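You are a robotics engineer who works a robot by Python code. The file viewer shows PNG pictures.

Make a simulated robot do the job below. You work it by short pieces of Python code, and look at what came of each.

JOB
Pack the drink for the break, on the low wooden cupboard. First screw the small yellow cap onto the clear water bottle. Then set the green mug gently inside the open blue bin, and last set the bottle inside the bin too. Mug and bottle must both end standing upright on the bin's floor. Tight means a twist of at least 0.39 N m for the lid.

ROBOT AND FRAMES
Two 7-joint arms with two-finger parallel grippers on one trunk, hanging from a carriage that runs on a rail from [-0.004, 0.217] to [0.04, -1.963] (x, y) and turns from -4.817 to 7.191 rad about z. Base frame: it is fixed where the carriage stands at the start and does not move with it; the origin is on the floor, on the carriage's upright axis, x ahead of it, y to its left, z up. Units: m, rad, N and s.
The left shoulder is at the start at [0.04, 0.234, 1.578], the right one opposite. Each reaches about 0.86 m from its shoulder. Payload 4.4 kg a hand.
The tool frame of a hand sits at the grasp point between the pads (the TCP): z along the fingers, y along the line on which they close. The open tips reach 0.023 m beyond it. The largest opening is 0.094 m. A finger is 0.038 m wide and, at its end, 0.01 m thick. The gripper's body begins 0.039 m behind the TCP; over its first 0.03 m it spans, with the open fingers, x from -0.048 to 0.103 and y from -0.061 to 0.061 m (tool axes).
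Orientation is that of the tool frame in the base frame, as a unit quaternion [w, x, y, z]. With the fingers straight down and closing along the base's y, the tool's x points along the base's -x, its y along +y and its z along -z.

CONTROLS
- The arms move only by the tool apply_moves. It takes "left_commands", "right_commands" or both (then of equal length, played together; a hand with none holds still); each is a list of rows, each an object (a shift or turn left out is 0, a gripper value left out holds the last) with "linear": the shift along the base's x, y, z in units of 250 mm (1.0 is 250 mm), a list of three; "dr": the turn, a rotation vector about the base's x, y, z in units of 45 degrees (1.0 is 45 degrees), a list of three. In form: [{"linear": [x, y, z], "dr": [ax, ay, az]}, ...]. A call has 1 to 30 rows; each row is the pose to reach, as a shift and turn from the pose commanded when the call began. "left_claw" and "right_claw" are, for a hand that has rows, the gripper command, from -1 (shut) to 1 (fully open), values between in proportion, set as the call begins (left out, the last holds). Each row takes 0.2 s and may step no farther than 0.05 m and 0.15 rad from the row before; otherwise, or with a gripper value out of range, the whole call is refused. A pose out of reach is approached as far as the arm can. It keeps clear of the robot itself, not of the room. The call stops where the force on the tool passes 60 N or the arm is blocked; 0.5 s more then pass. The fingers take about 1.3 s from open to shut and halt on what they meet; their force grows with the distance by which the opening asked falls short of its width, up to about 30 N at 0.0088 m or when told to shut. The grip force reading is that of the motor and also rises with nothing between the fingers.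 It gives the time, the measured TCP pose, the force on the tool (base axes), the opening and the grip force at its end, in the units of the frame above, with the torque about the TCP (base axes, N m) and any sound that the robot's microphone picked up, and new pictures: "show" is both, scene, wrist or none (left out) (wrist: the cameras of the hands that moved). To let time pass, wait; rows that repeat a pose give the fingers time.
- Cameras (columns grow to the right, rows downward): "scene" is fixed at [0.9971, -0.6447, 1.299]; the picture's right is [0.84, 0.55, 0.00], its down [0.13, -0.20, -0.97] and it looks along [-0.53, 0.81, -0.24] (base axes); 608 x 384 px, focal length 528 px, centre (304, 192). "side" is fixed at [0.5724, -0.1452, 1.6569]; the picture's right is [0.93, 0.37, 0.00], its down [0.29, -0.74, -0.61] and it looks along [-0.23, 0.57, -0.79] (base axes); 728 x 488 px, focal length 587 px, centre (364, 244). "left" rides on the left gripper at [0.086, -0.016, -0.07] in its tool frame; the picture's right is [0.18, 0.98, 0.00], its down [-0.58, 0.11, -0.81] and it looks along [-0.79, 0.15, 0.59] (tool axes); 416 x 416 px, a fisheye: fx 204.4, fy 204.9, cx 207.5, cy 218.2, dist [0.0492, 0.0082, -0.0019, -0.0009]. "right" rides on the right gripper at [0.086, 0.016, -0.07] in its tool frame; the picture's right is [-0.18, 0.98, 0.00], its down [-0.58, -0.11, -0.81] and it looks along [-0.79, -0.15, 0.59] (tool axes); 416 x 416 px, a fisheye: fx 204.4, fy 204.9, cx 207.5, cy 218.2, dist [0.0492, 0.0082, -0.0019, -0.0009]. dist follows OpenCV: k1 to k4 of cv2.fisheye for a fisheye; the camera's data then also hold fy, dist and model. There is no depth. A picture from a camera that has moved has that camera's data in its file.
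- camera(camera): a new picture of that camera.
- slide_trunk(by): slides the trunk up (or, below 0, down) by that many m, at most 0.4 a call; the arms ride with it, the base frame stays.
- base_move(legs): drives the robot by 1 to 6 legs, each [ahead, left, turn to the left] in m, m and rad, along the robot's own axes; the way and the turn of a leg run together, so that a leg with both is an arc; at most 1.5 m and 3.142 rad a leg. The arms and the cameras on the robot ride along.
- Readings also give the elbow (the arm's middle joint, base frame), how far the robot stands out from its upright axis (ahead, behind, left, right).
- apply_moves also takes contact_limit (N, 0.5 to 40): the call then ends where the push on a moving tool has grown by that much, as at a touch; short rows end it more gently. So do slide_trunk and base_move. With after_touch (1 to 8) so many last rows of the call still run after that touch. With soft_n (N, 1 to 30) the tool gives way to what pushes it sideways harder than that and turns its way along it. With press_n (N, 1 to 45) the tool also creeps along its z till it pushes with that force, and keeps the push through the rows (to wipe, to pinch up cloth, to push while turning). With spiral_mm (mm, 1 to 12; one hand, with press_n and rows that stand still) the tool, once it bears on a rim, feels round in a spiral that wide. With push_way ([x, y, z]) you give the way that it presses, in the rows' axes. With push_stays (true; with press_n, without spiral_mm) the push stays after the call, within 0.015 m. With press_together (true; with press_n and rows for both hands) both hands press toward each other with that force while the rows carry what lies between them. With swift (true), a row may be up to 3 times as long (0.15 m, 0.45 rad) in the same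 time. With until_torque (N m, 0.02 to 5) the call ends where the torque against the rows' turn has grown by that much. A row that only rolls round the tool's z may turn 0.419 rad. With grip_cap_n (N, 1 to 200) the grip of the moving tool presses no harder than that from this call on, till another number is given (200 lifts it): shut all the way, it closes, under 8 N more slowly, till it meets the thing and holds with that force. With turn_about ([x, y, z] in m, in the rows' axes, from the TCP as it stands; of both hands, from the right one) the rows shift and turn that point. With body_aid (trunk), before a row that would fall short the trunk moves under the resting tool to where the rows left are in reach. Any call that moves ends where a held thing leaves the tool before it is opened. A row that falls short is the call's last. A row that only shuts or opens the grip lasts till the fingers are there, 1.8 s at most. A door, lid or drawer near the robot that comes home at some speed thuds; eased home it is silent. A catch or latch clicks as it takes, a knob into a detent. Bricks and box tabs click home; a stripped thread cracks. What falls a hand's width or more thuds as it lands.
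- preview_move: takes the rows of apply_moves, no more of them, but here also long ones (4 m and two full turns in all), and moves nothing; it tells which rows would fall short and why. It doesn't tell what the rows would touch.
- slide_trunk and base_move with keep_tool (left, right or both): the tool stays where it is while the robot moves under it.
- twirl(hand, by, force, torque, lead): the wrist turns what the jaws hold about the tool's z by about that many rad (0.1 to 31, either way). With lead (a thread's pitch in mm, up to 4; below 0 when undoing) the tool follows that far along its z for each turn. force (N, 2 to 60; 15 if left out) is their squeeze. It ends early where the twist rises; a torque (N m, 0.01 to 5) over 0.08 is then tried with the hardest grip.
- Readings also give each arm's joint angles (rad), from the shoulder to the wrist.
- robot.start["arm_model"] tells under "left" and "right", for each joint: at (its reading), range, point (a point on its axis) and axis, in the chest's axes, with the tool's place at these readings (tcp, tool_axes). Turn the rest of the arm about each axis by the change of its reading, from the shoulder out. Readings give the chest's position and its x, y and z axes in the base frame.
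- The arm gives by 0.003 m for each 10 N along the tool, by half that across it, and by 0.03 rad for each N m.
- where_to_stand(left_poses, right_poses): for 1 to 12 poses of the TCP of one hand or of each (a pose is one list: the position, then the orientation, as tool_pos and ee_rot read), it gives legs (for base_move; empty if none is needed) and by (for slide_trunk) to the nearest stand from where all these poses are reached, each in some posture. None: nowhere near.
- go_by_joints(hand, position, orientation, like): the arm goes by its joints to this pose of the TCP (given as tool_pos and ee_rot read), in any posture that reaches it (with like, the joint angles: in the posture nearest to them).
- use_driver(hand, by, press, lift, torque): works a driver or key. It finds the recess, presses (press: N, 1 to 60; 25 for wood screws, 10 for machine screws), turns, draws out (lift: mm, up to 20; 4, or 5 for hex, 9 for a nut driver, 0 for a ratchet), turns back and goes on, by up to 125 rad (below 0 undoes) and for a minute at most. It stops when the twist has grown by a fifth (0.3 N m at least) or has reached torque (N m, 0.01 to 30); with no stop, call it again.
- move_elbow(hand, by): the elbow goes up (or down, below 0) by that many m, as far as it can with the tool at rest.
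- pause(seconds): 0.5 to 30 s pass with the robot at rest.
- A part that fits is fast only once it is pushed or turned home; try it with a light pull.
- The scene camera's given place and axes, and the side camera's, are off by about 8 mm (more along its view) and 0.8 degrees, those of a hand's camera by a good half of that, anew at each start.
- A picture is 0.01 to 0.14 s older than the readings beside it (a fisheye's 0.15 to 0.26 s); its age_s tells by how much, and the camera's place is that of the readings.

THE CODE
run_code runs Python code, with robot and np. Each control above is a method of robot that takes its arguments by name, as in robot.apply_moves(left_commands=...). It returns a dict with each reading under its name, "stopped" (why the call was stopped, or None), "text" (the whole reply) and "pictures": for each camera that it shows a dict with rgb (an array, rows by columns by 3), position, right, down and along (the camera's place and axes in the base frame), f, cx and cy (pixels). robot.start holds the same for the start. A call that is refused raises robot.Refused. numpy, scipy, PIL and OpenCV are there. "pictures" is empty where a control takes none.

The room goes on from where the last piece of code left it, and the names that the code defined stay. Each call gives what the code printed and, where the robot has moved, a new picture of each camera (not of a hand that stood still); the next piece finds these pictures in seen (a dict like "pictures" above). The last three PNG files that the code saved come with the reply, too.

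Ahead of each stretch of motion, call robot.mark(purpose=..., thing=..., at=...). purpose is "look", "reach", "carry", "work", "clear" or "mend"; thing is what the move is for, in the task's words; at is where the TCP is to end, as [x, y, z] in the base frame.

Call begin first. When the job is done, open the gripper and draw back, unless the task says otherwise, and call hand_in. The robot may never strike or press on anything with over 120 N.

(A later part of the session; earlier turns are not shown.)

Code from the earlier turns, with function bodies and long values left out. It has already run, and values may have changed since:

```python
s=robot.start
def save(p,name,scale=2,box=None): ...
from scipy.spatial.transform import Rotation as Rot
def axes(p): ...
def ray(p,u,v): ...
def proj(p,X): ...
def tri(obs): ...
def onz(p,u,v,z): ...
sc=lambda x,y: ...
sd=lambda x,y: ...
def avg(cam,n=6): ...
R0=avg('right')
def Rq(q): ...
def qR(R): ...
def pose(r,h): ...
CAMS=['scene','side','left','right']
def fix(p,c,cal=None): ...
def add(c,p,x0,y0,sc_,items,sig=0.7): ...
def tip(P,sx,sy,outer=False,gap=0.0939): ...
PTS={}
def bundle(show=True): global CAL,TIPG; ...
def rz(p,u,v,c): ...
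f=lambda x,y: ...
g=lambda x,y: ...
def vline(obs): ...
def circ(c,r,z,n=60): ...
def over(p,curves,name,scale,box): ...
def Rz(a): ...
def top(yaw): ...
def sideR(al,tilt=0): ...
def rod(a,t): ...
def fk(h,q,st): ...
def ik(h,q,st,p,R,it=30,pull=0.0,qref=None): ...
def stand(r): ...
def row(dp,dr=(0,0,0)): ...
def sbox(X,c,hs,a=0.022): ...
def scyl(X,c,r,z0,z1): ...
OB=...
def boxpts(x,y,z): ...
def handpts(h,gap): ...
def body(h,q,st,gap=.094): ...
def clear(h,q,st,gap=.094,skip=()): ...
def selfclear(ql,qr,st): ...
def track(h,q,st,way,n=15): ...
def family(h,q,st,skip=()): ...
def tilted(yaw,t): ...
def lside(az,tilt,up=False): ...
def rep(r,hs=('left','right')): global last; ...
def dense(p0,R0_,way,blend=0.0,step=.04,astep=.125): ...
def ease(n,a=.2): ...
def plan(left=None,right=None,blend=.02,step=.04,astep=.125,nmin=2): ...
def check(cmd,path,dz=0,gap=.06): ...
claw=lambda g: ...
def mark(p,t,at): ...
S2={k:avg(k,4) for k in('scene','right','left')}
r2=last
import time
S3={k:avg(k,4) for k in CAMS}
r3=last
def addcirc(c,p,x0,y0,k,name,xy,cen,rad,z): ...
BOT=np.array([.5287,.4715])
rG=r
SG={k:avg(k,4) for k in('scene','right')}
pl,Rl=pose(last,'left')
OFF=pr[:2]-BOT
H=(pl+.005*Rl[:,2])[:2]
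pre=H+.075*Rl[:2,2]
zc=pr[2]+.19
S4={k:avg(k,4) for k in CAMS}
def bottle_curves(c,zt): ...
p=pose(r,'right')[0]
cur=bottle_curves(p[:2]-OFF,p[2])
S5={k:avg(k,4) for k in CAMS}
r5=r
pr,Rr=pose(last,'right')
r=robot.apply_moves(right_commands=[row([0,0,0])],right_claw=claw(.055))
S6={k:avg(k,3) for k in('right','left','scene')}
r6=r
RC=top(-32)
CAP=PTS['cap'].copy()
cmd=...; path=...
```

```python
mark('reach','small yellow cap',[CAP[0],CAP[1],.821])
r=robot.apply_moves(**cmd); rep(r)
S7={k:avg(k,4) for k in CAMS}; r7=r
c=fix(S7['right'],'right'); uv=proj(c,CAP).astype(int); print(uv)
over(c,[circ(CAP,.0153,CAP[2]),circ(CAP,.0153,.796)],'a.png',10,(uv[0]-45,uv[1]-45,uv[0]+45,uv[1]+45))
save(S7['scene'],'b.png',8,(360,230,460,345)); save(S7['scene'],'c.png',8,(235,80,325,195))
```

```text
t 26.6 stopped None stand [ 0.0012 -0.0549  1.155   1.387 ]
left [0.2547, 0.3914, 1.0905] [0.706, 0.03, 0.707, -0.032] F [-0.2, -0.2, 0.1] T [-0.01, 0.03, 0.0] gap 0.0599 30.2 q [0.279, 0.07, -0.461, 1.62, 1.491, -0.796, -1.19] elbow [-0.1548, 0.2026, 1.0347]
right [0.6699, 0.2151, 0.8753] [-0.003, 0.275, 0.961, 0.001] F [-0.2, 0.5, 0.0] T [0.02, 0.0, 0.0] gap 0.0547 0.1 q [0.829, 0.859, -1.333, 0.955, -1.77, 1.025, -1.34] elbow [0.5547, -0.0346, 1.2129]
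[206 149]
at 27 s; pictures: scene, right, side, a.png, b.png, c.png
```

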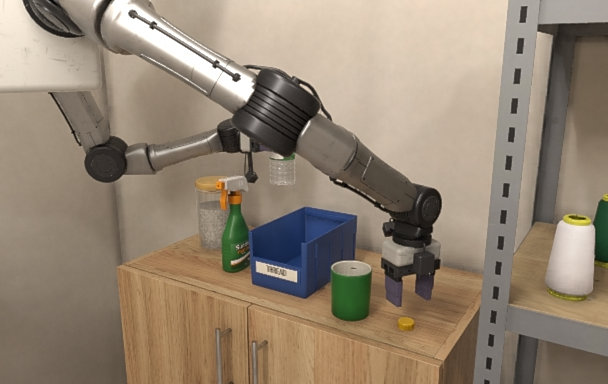

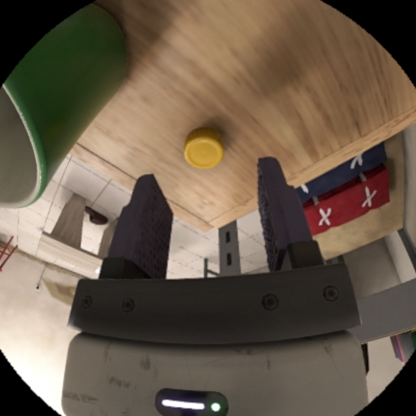

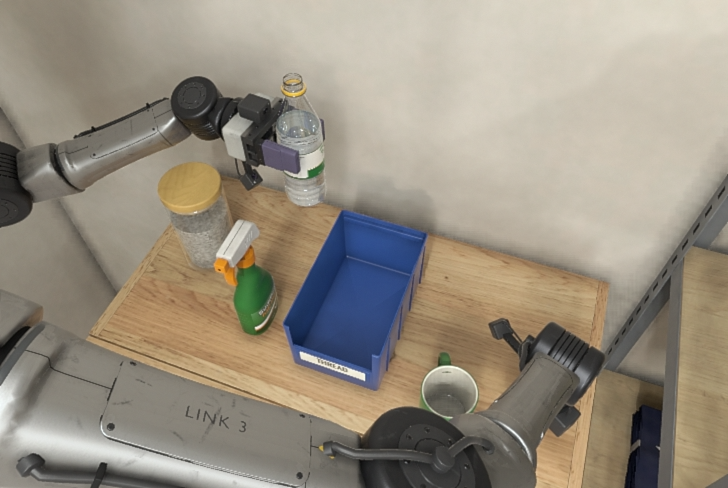

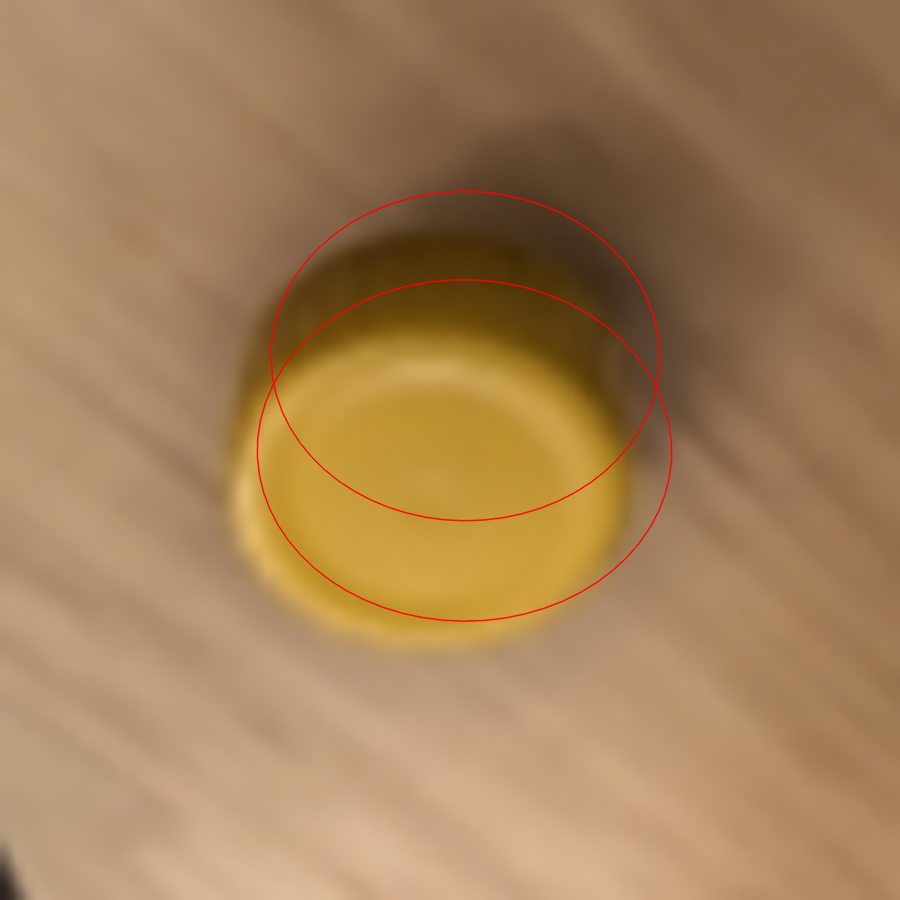

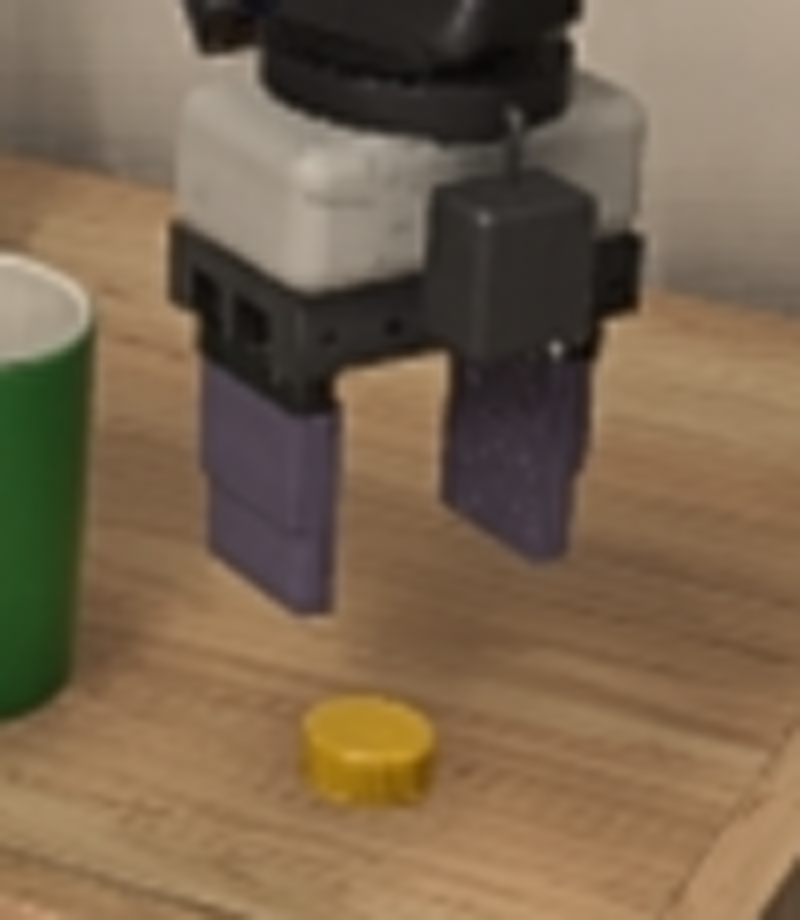

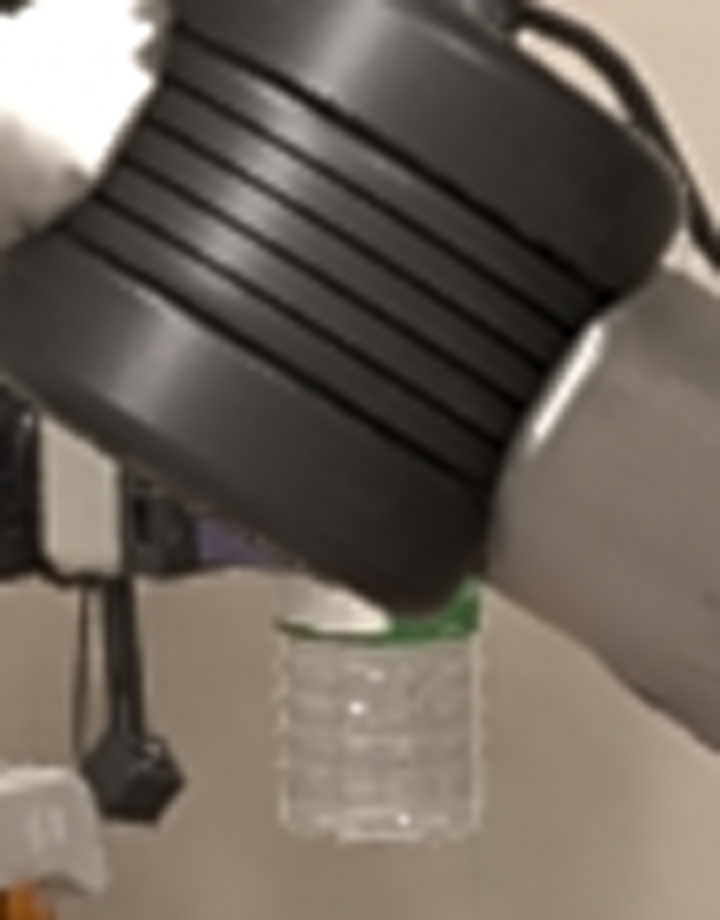

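```python
P7=pose(r7,'right');g7=.0547
add('scene',S7['scene'],360,230,8,[(tip(P7,1,-1,1,g7),(210,551)),(tip(P7,-1,-1,1,g7),(301,615)),(tip(P7,-1,-1,0,g7),(333,609)),(tip(P7,1,1,0,g7),(441,500)),(tip(P7,-1,1,0,g7),(537,563)),('cap',(369,731))],.5)
addcirc('right',S7['right'],161,104,10,'cap',(432,492),CAP,.0153,CAP[2])
bundle()
CAP=PTS['cap'].copy(); c=fix(S7['right'],'right')
over(c,[circ(CAP,.015,CAP[2]-.001),circ(CAP,.015,CAP[2]-.014)],'a.png',10,(161,104,251,194))
over(fix(S7['scene'],'scene'),[circ(CAP,.015,CAP[2]-.001),circ(CAP,.015,CAP[2]-.014)],'b.png',16,(385,300,430,345))
```

```text
bFLt [0.3014 0.4295 0.9229] [0.0011 0.0013 0.002 ]
bFRt [0.4474 0.4327 0.9225] [0.001  0.0014 0.0015]
bNLt [0.3061 0.1993 0.9228] [0.0011 0.0013 0.0015]
bNRb [0.4492 0.2042 0.8002] [0.001  0.0014 0.002 ]
bNRt [0.4516 0.2018 0.9238] [0.0008 0.0009 0.0014]
cap [0.6703 0.2108 0.8104] [0.0006 0.0006 0.0009]
door [0.368  0.1161 0.7941] [0.0009 0.0011 0.0018]
knot [0.4889 0.448  0.7975] [0.0011 0.0018 0.0032]
mug [0.5567 0.202  0.8935] [0.0009 0.0013 0.0017]
neck [0.5285 0.4709 1.0117] [0.0006 0.0007 0.0009]
ring [0.5288 0.4713 0.9986] [0.0007 0.0007 0.0009]
tFR [0.7599 0.546  0.7907] [0.0023 0.0052 0.0062]
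tNL [-0.0276  0.1029  0.797 ] [0.0037 0.0025 0.0039]
tNR [0.7667 0.1228 0.7948] [0.0015 0.0023 0.0021]
{'scene': array([ 0.0061,  0.0085, -0.0003, -0.0111, -0.0025, -0.0003]), 'side': array([ 0.001 , -0.0043, -0.0026, -0.0086, -0.0034,  0.0033]), 'left': array([-0.0014, -0.0019, -0.0073,  0.0007,  0.0045,  0.0103]), 'right': array([-0.001 , -0.0067,  0.0078,  0.0023, -0.0021, -0.0043])} [0.0186 0.0229 0.0084]
rms 0.6405817385222725
side (-1, -1, False, 0.0939) [ 0.0673 -2.0891]
left (1, 1, False, 0.0939) [-0.7425 -1.6714]
left (-1, 1, False, 0.0939) [-1.3529 -0.8754]
right (-1, -1, False, 0.0939) [1.2674 1.0322]
right (-1, 1, False, 0.0939) [-0.6438  1.5973]
side (-1, 1, False, 0.0939) [-0.6149  1.7559]
left (1, -1, 0, 0.06) [1.7252 0.5991]
left (1, 1, 1, 0.06) [3.4802 1.4066]
at 27 s; pictures: a.png, b.png
```

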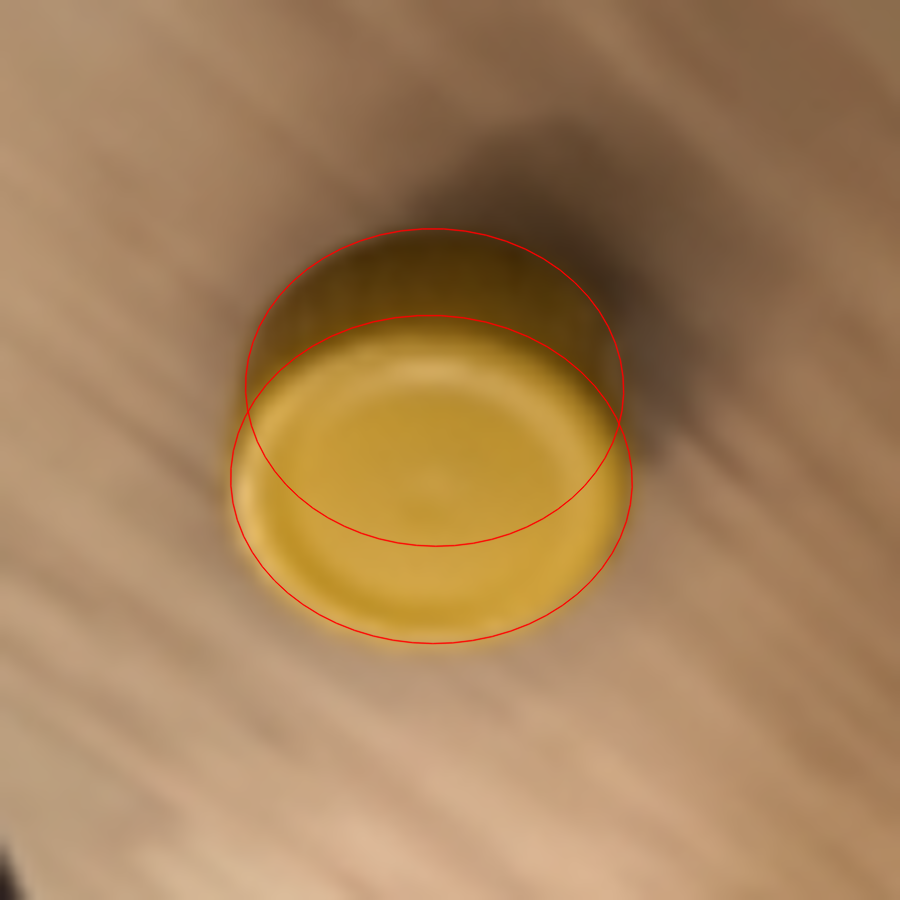

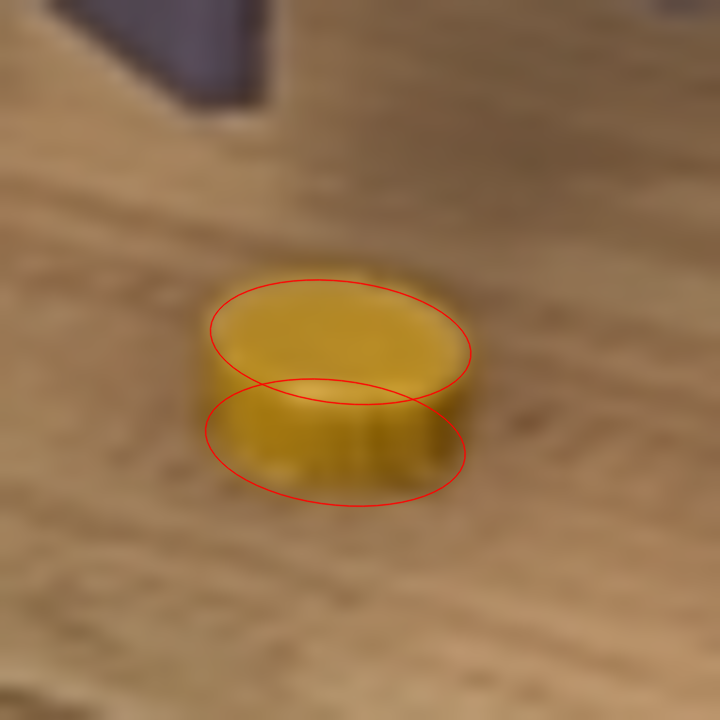

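```python
pC=np.array([.6705,.2108,.8218])
cmd,path=plan(right=[(pC,RC)],step=.016); check(cmd,path,gap=.045)
mark('reach','small yellow cap',pC)
r=robot.apply_moves(**cmd,right_claw=claw(.044)); rep(r)
S8={k:avg(k,4) for k in('scene','right')}; r8=r
p,R=pose(r,'right'); c=fix(S8['right'],'right')
over(c,[circ(p,.015,.8095),circ(p,.015,.797)],'a.png',6,(130,140,300,290)); save(S8['scene'],'b.png',12,(370,280,445,345))
```

```text
rows 5 {'right': (-0.001, 'hand', 'table', 4)} self (0.33, 'hand', 'hand', 0)
right end q [ 0.78  0.73 -1.32  0.71 -1.73  0.94 -1.47] elbow [ 0.5271 -0.0083  1.1796] [(-0.001, 'hand', 'table'), (0.025, 'hand', 'mug'), (0.057, 'wrist', 'mug')]
every row is in reach
t 27.9 stopped None stand [ 0.0015 -0.0549  1.155   1.3872]
left [0.255, 0.3914, 1.0907] [0.706, 0.029, 0.707, -0.032] F [-0.6, -0.2, 0.1] T [-0.01, 0.01, -0.01] gap 0.0599 30.0 q [0.279, 0.07, -0.461, 1.62, 1.491, -0.796, -1.19] elbow [-0.1577, 0.2009, 1.033]
right [0.6704, 0.2115, 0.8231] [0.002, 0.275, 0.962, 0.0] F [-1.5, -0.7, 4.1] T [0.03, 0.14, 0.03] gap 0.0441 1.1 q [0.78, 0.731, -1.323, 0.714, -1.735, 0.942, -1.47] elbow [0.5264, -0.0075, 1.1777]
at 28 s; pictures: scene, right, left, side, a.png, b.png
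```

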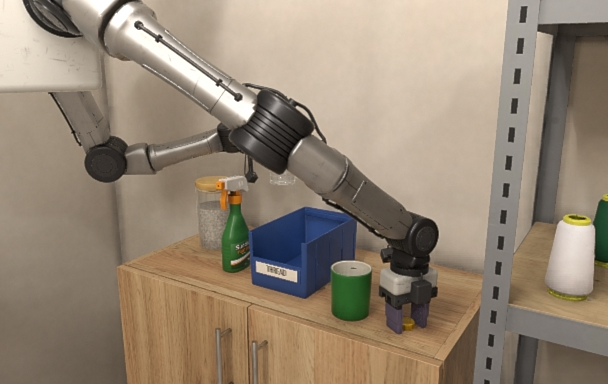

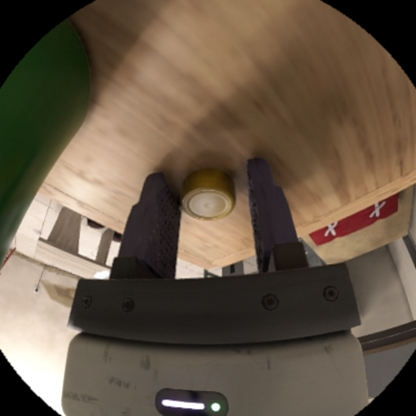

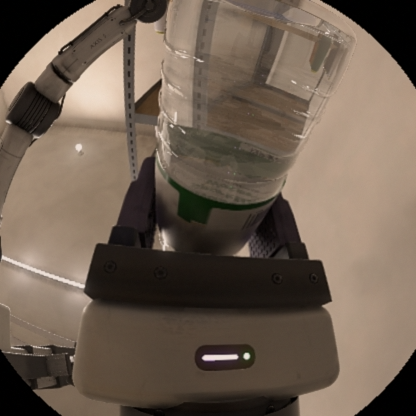

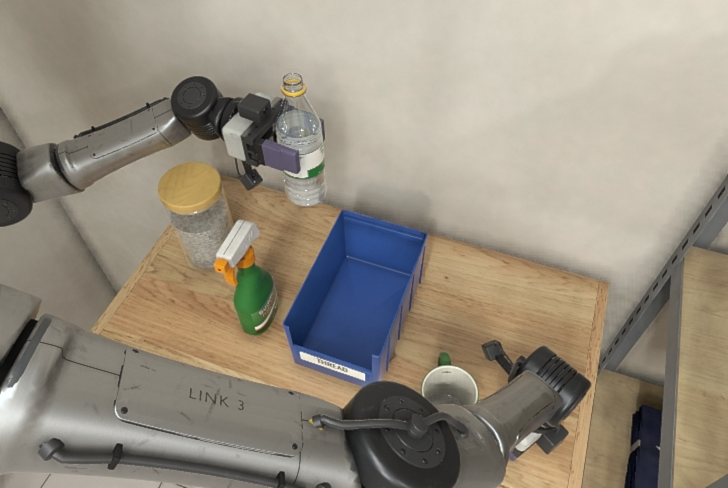

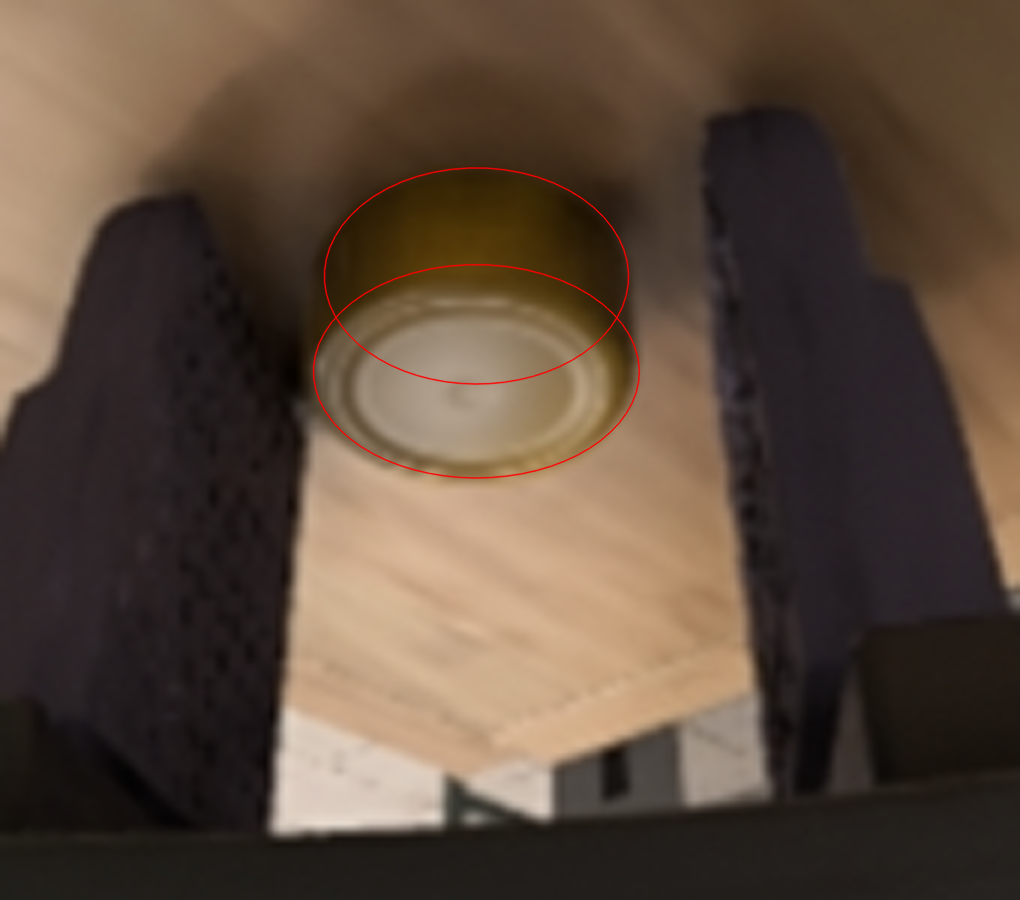

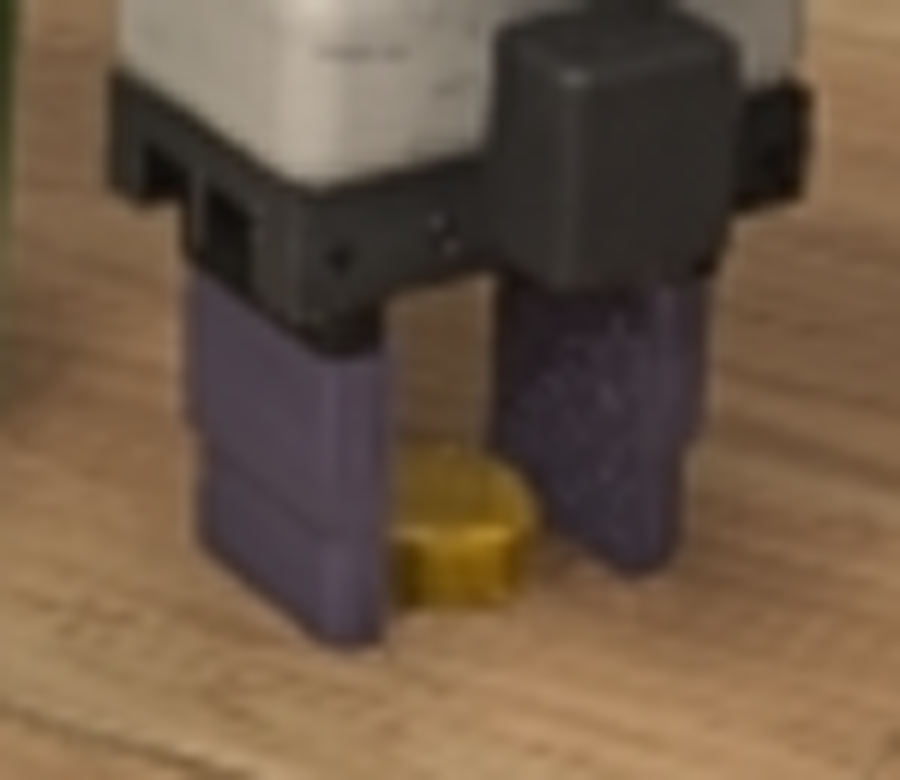

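```python
r=robot.apply_moves(right_commands=[row([0,0,.0024])],right_claw=-1); rep(r)
S9={k:avg(k,4) for k in('scene','right')}; r9=r
p,R=pose(r,'right'); c=fix(S9['right'],'right')
def tcirc(p,R,rad,z,x=0,y=0): return p+circ([x,y],rad,z)@R.T
over(c,[tcirc(p,R,.0153,.0125),tcirc(p,R,.0153,.0245)],'a.png',6,(130,140,300,290))
c=fix(S6['right'],'right'); pl,Rl=pose(r6,'left'); print(Rl)
NK=np.array([.2592,.3905,1.2])
over(c,bottle_curves(NK,NK[2]),'b.png',5,(130,20,300,250))
over(fix(S7['side'],'side'),bottle_curves(NK,NK[2]),'c.png',7,(250,60,350,220))
```

```text
t 28.7 stopped None stand [ 0.0013 -0.0549  1.155   1.387 ]
left [0.2548, 0.3915, 1.0906] [0.706, 0.031, 0.707, -0.033] F [0.4, 0.0, 0.1] T [0.03, 0.03, 0.02] gap 0.0599 30.0 q [0.279, 0.07, -0.461, 1.62, 1.491, -0.796, -1.19] elbow [-0.1577, 0.2009, 1.033]
right [0.671, 0.2099, 0.8238] [0.001, 0.275, 0.962, -0.001] F [-0.6, -0.9, 0.9] T [-0.02, 0.01, 0.03] gap 0.0305 29.7 q [0.782, 0.733, -1.321, 0.714, -1.733, 0.946, -1.473] elbow [0.5267, -0.0079, 1.1798]
[[-0.0015  0.0904  0.9959]
 [-0.0028  0.9959 -0.0904]
 [-1.     -0.0029 -0.0013]]
at 29 s; pictures: scene, right, left, side, a.png, b.png, c.png
```

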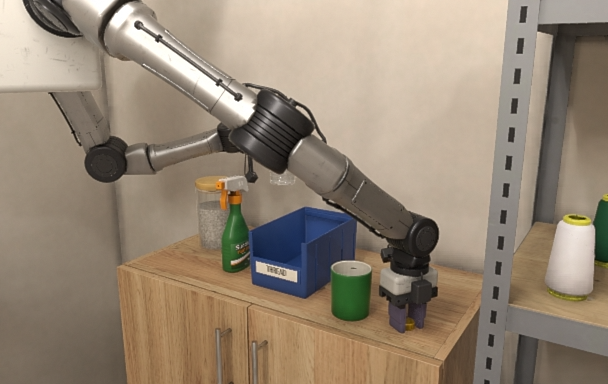

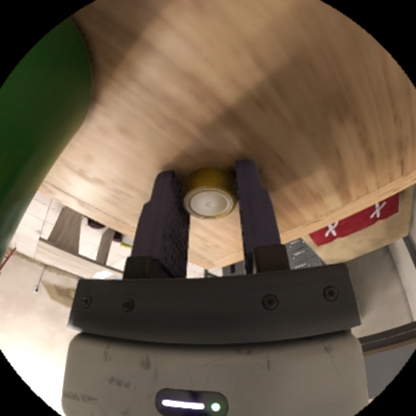

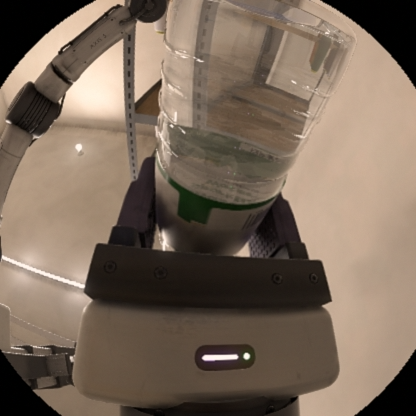

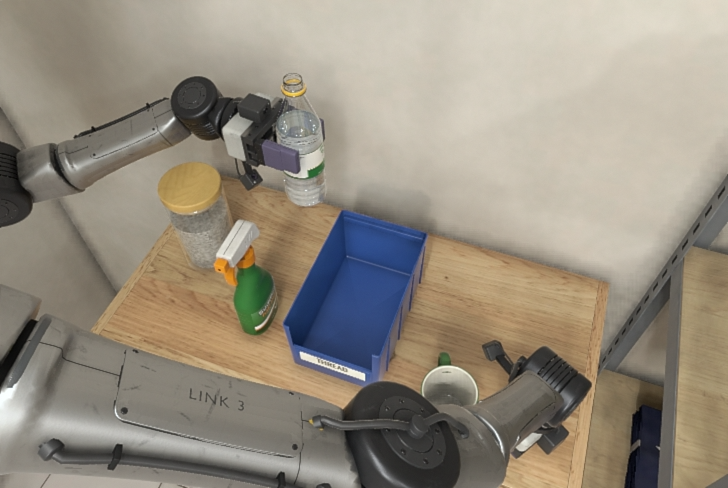

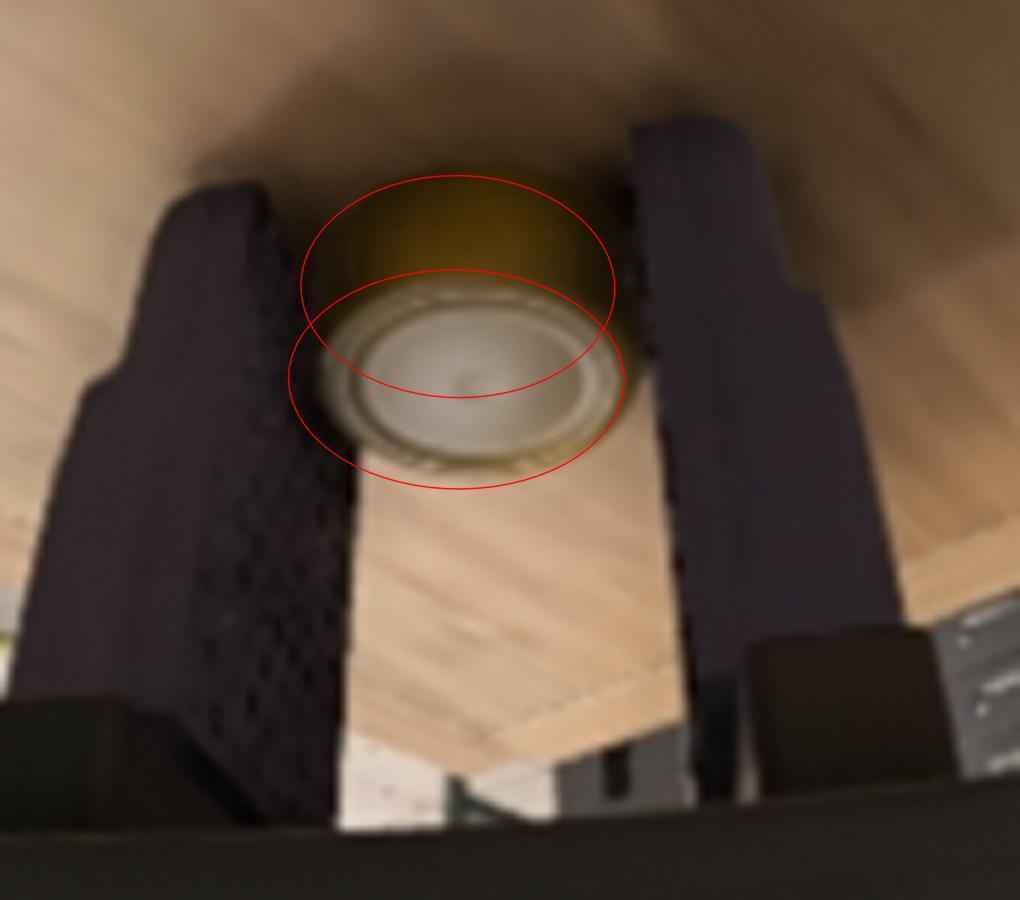

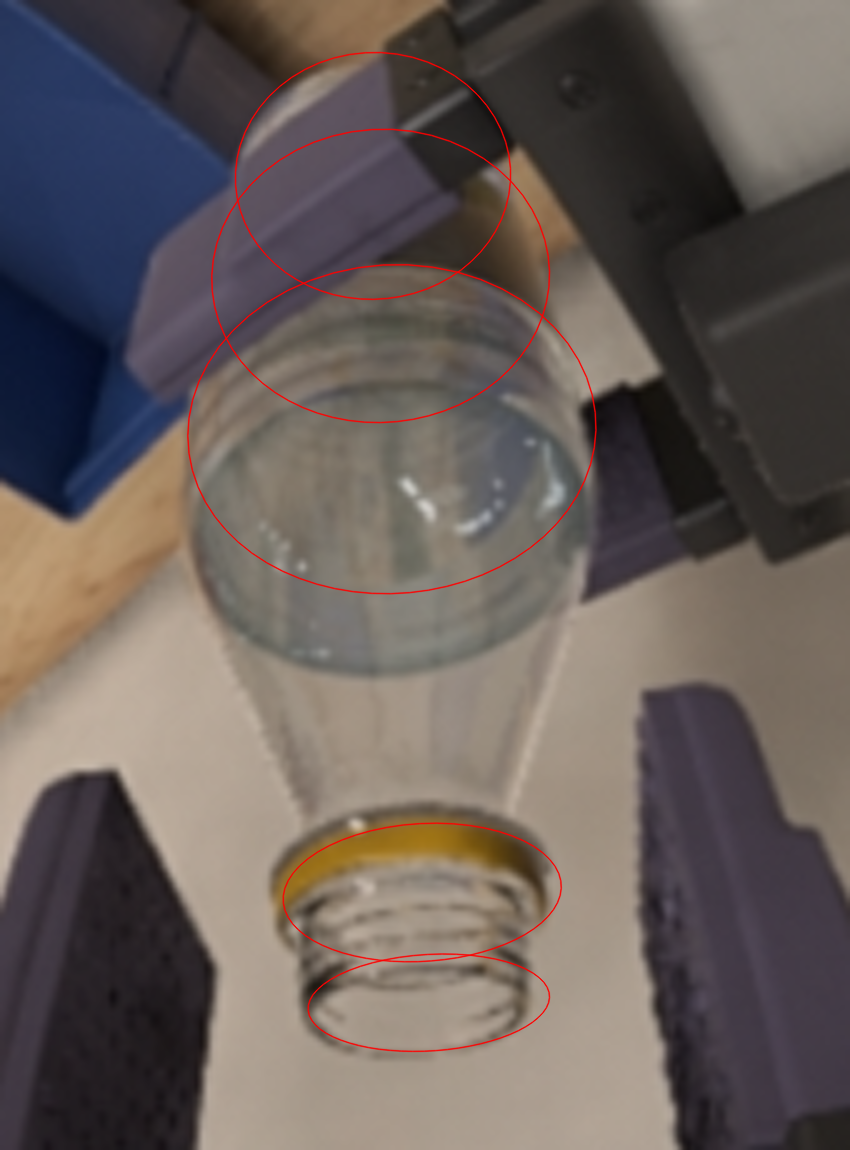

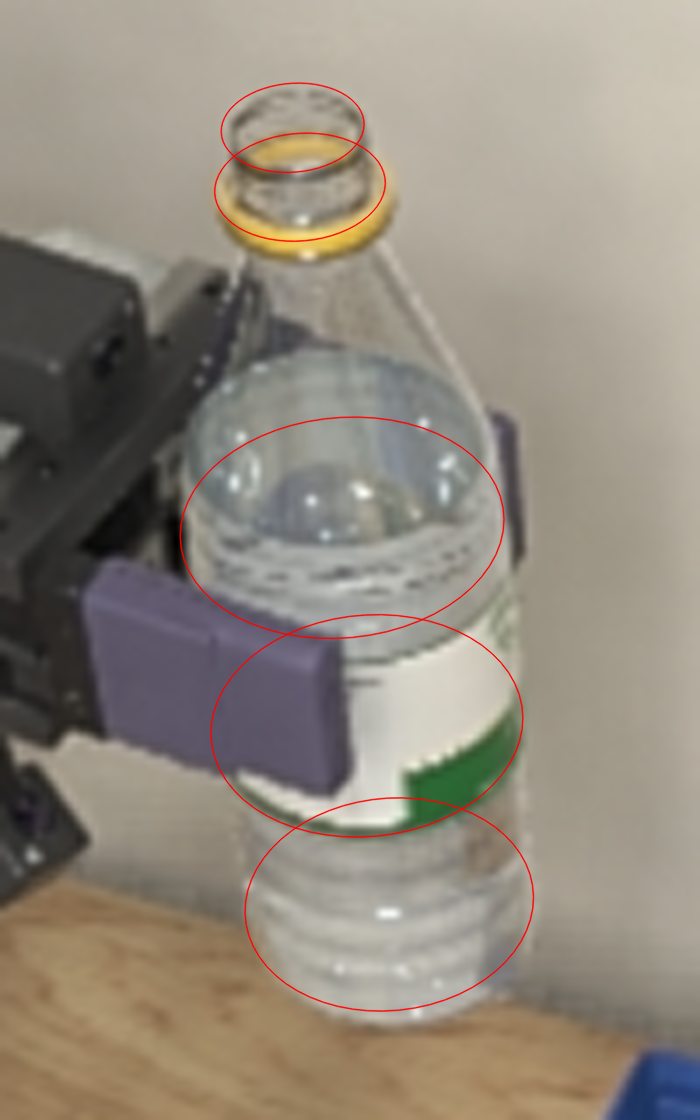

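```python
TC=[]
for rr,pic in [(s,R0),(r2,S2['right']),(r3,S3['right']),(rG,SG['right']),(r5,S5['right']),(r6,S6['right']),(r7,S7['right']),(r8,S8['right']),(r9,S9['right'])]:
    p,R=pose(rr,'right'); t=R.T@(pic['position']-p); A=R.T@axes(pic); TC.append((t,A)); print(t,A[:,2],A[:,0])
rc=robot.camera(camera='right'); print(rc['text']); print(rc['pictures']['right']['position'],S9['right']['position'])
tm=np.median([t for t,A in TC],0); Am=np.median([A for t,A in TC],0)
def toolcam(pic):
    q=dict(pic); q['position']=tm; q['right'],q['down'],q['along']=Am.T; return fix(q,'right')
tc=toolcam(S9['right']); I=np.eye(3); Z=np.zeros(3)
def pads(g): return [np.array([[.0186,sy*g/2,0],[.0186,sy*g/2,.023],[-.0186,sy*g/2,.023],[-.0186,sy*g/2,0]]) for sy in(-1,1)]
over(tc,[tcirc(Z,I,.0153,.0125),tcirc(Z,I,.0153,.0245)]+pads(.0305),'a.png',6,(130,140,300,290))
for z in(.010,.011,.012,.013): print(z,onz(tc,130+471/6-.5,140+386/6-.5,z))
```

```text
[ 0.0856  0.0163 -0.0695] [-0.7921 -0.1501  0.5916] [-0.1862  0.9825 -0.    ]
[ 0.0847  0.0163 -0.0706] [-0.7923 -0.1458  0.5925] [-0.1818  0.9833 -0.0011]
[ 0.0838  0.0163 -0.0707] [-0.7934 -0.1476  0.5905] [-0.1835  0.983  -0.0007]
[ 0.0857  0.0165 -0.0701] [-0.7932 -0.1481  0.5907] [-0.1829  0.9831  0.0009]
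[ 0.0843  0.0155 -0.0699] [-0.7923 -0.1481  0.5918] [-0.1822  0.9833  0.0021]
[ 0.0854  0.015  -0.0715] [-0.7925 -0.1475  0.5917] [-0.1855  0.9826 -0.0036]
[ 0.0873  0.0179 -0.0712] [-0.7935 -0.148   0.5903] [-0.1833  0.9831 -0.    ]
[ 0.0866  0.017  -0.07  ] [-0.7919 -0.1506  0.5918] [-0.185   0.9827  0.0024]
[ 0.0858  0.0187 -0.0698] [-0.7916 -0.1498  0.5924] [-0.1848  0.9828  0.0016]
taken
[0.6079 0.2713 0.8934] [0.6079 0.2713 0.8934]
0.01 [ 0.0025 -0.0002  0.01  ]
0.011 [ 0.0014 -0.0004  0.011 ]
0.012 [ 0.0002 -0.0007  0.012 ]
0.013 [-0.001  -0.0009  0.013 ]
at 29 s; pictures: a.png
```

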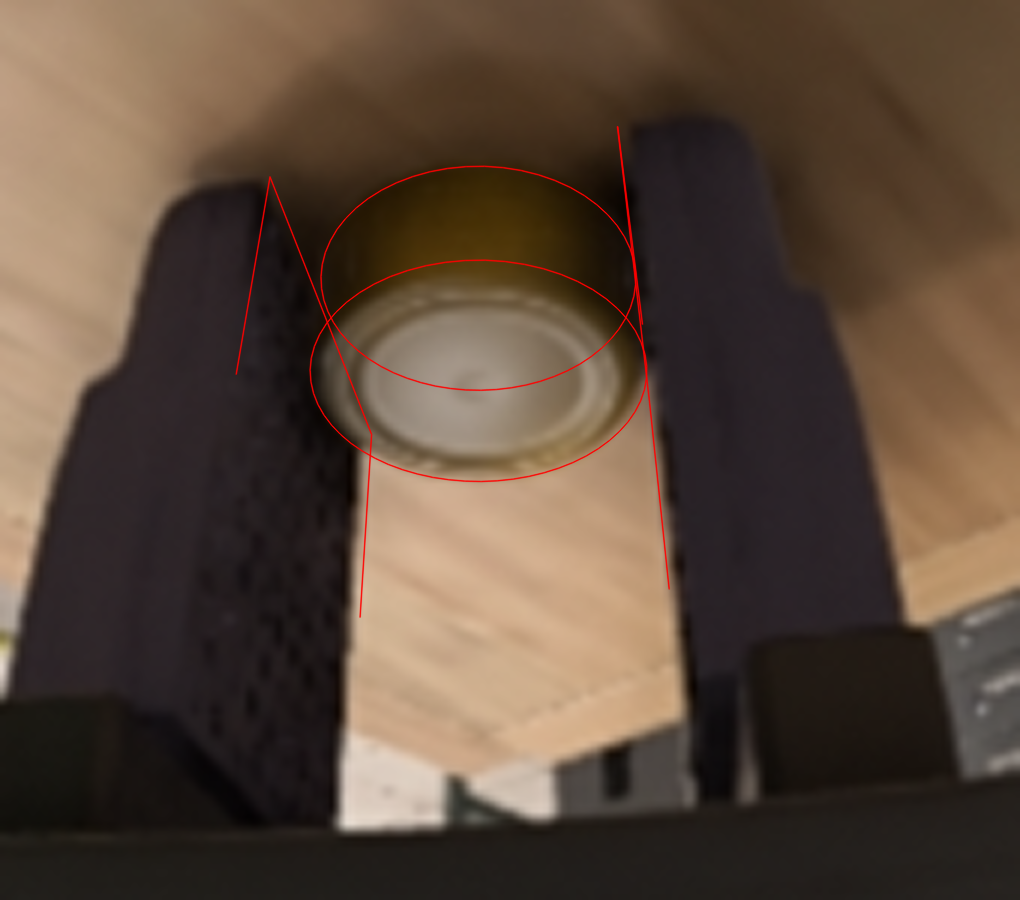

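```python
for S in (S3,S4,S6,S7): print(S['left']['position'])
NK=np.array([.2600,.3900,1.199]); p,R=pose(last,'right'); RS=top(120)
cmd,path=plan(right=[(p+[0,0,.10],top(-32)),([.60,.24,1.02],top(0)),([.345,.36,1.25],top(102)),([NK[0],NK[1],1.245],RS),([NK[0],NK[1],1.238],RS)],blend=.012,step=.048,astep=.135)
check(cmd,path,gap=.03)
print(max(Rot.from_matrix(a[1]@b[1].T).magnitude() for a,b in zip(path['right'][1:],path['right'])),[(p_-NK).round(3) for p_,R_ in path['right'][-8:]])
```

```text
[0.1829 0.3812 1.0057]
[0.1823 0.3808 1.0058]
[0.1829 0.3807 1.0062]
[0.1828 0.3807 1.0061]
rows 27 {'right': (0.007, 'hand', 'table', 0)} self (0.075, 'hand', 'hand', 26)
right end q [ 1.45  0.42 -1.38  1.73 -1.66  1.73 -2.79] elbow [0.4874 0.1601 1.351 ] [(0.088, 'wrist', 'wall'), (0.094, 'hand', 'wall'), (0.098, 'fore', 'wall')]
every row is in reach
0.13349774989408134 [array([ 0.124, -0.049,  0.015]), array([ 0.105, -0.04 ,  0.033]), array([ 0.085, -0.03 ,  0.048]), array([ 0.055, -0.02 ,  0.049]), array([ 0.03 , -0.011,  0.048]), array([ 0.012, -0.004,  0.046]), array([ 0.003, -0.001,  0.042]), array([0.   , 0.   , 0.039])]
at 29 s; pictures: scene, side
```

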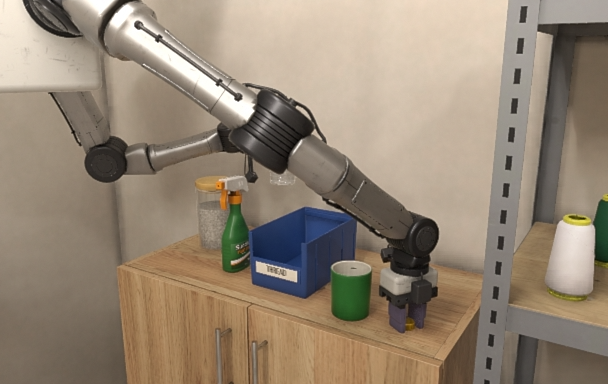

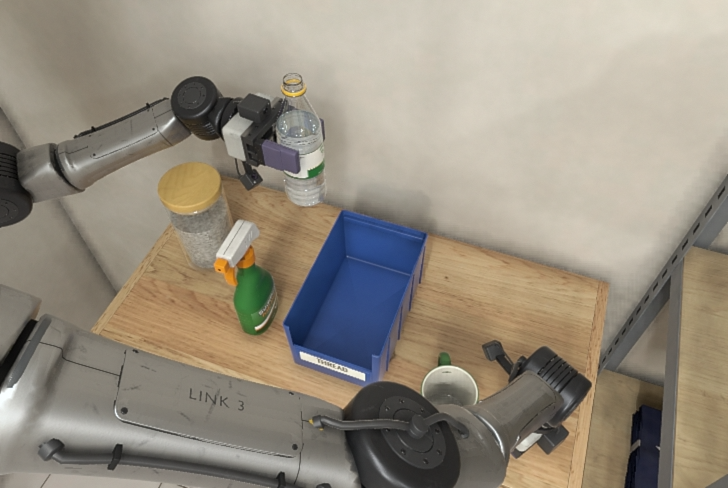

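```python
mark('carry','small yellow cap',[NK[0],NK[1],1.218])
r=robot.apply_moves(**cmd); rep(r)
time.sleep(.3)
S10={k:avg(k,4) for k in CAMS}; r10=r
c=fix(S10['right'],'right'); print(S10['right']['position']-pose(r,'right')[1]@np.array([.086,.016,-.07]))
over(c,bottle_curves(NK,NK[2]),'a.png',5,(130,20,300,250))
over(fix(S10['scene'],'scene'),bottle_curves(NK,NK[2]),'b.png',12,(245,55,320,125))
save(S10['side'],'c.png',10,(250,20,340,110))
```

```text
t 34.7 stopped None stand [ 0.     -0.0537  1.155   1.3875]
left [0.2548, 0.3914, 1.0906] [0.706, 0.03, 0.707, -0.032] F [0.6, -0.3, -1.2] T [0.0, 0.02, 0.03] gap 0.0599 29.7 q [0.278, 0.07, -0.461, 1.618, 1.492, -0.796, -1.194] elbow [-0.154, 0.1995, 1.0357]
right [0.2591, 0.3907, 1.2388] [0.002, 0.865, -0.502, 0.0] F [0.6, -0.9, -0.1] T [0.02, -0.01, 0.03] gap 0.0305 29.7 q [1.447, 0.41, -1.374, 1.717, -1.658, 1.733, -2.789] elbow [0.4857, 0.1596, 1.3524]
[0.2602 0.392  1.2387]
at 35 s; pictures: scene, right, side, a.png, b.png, c.png
```

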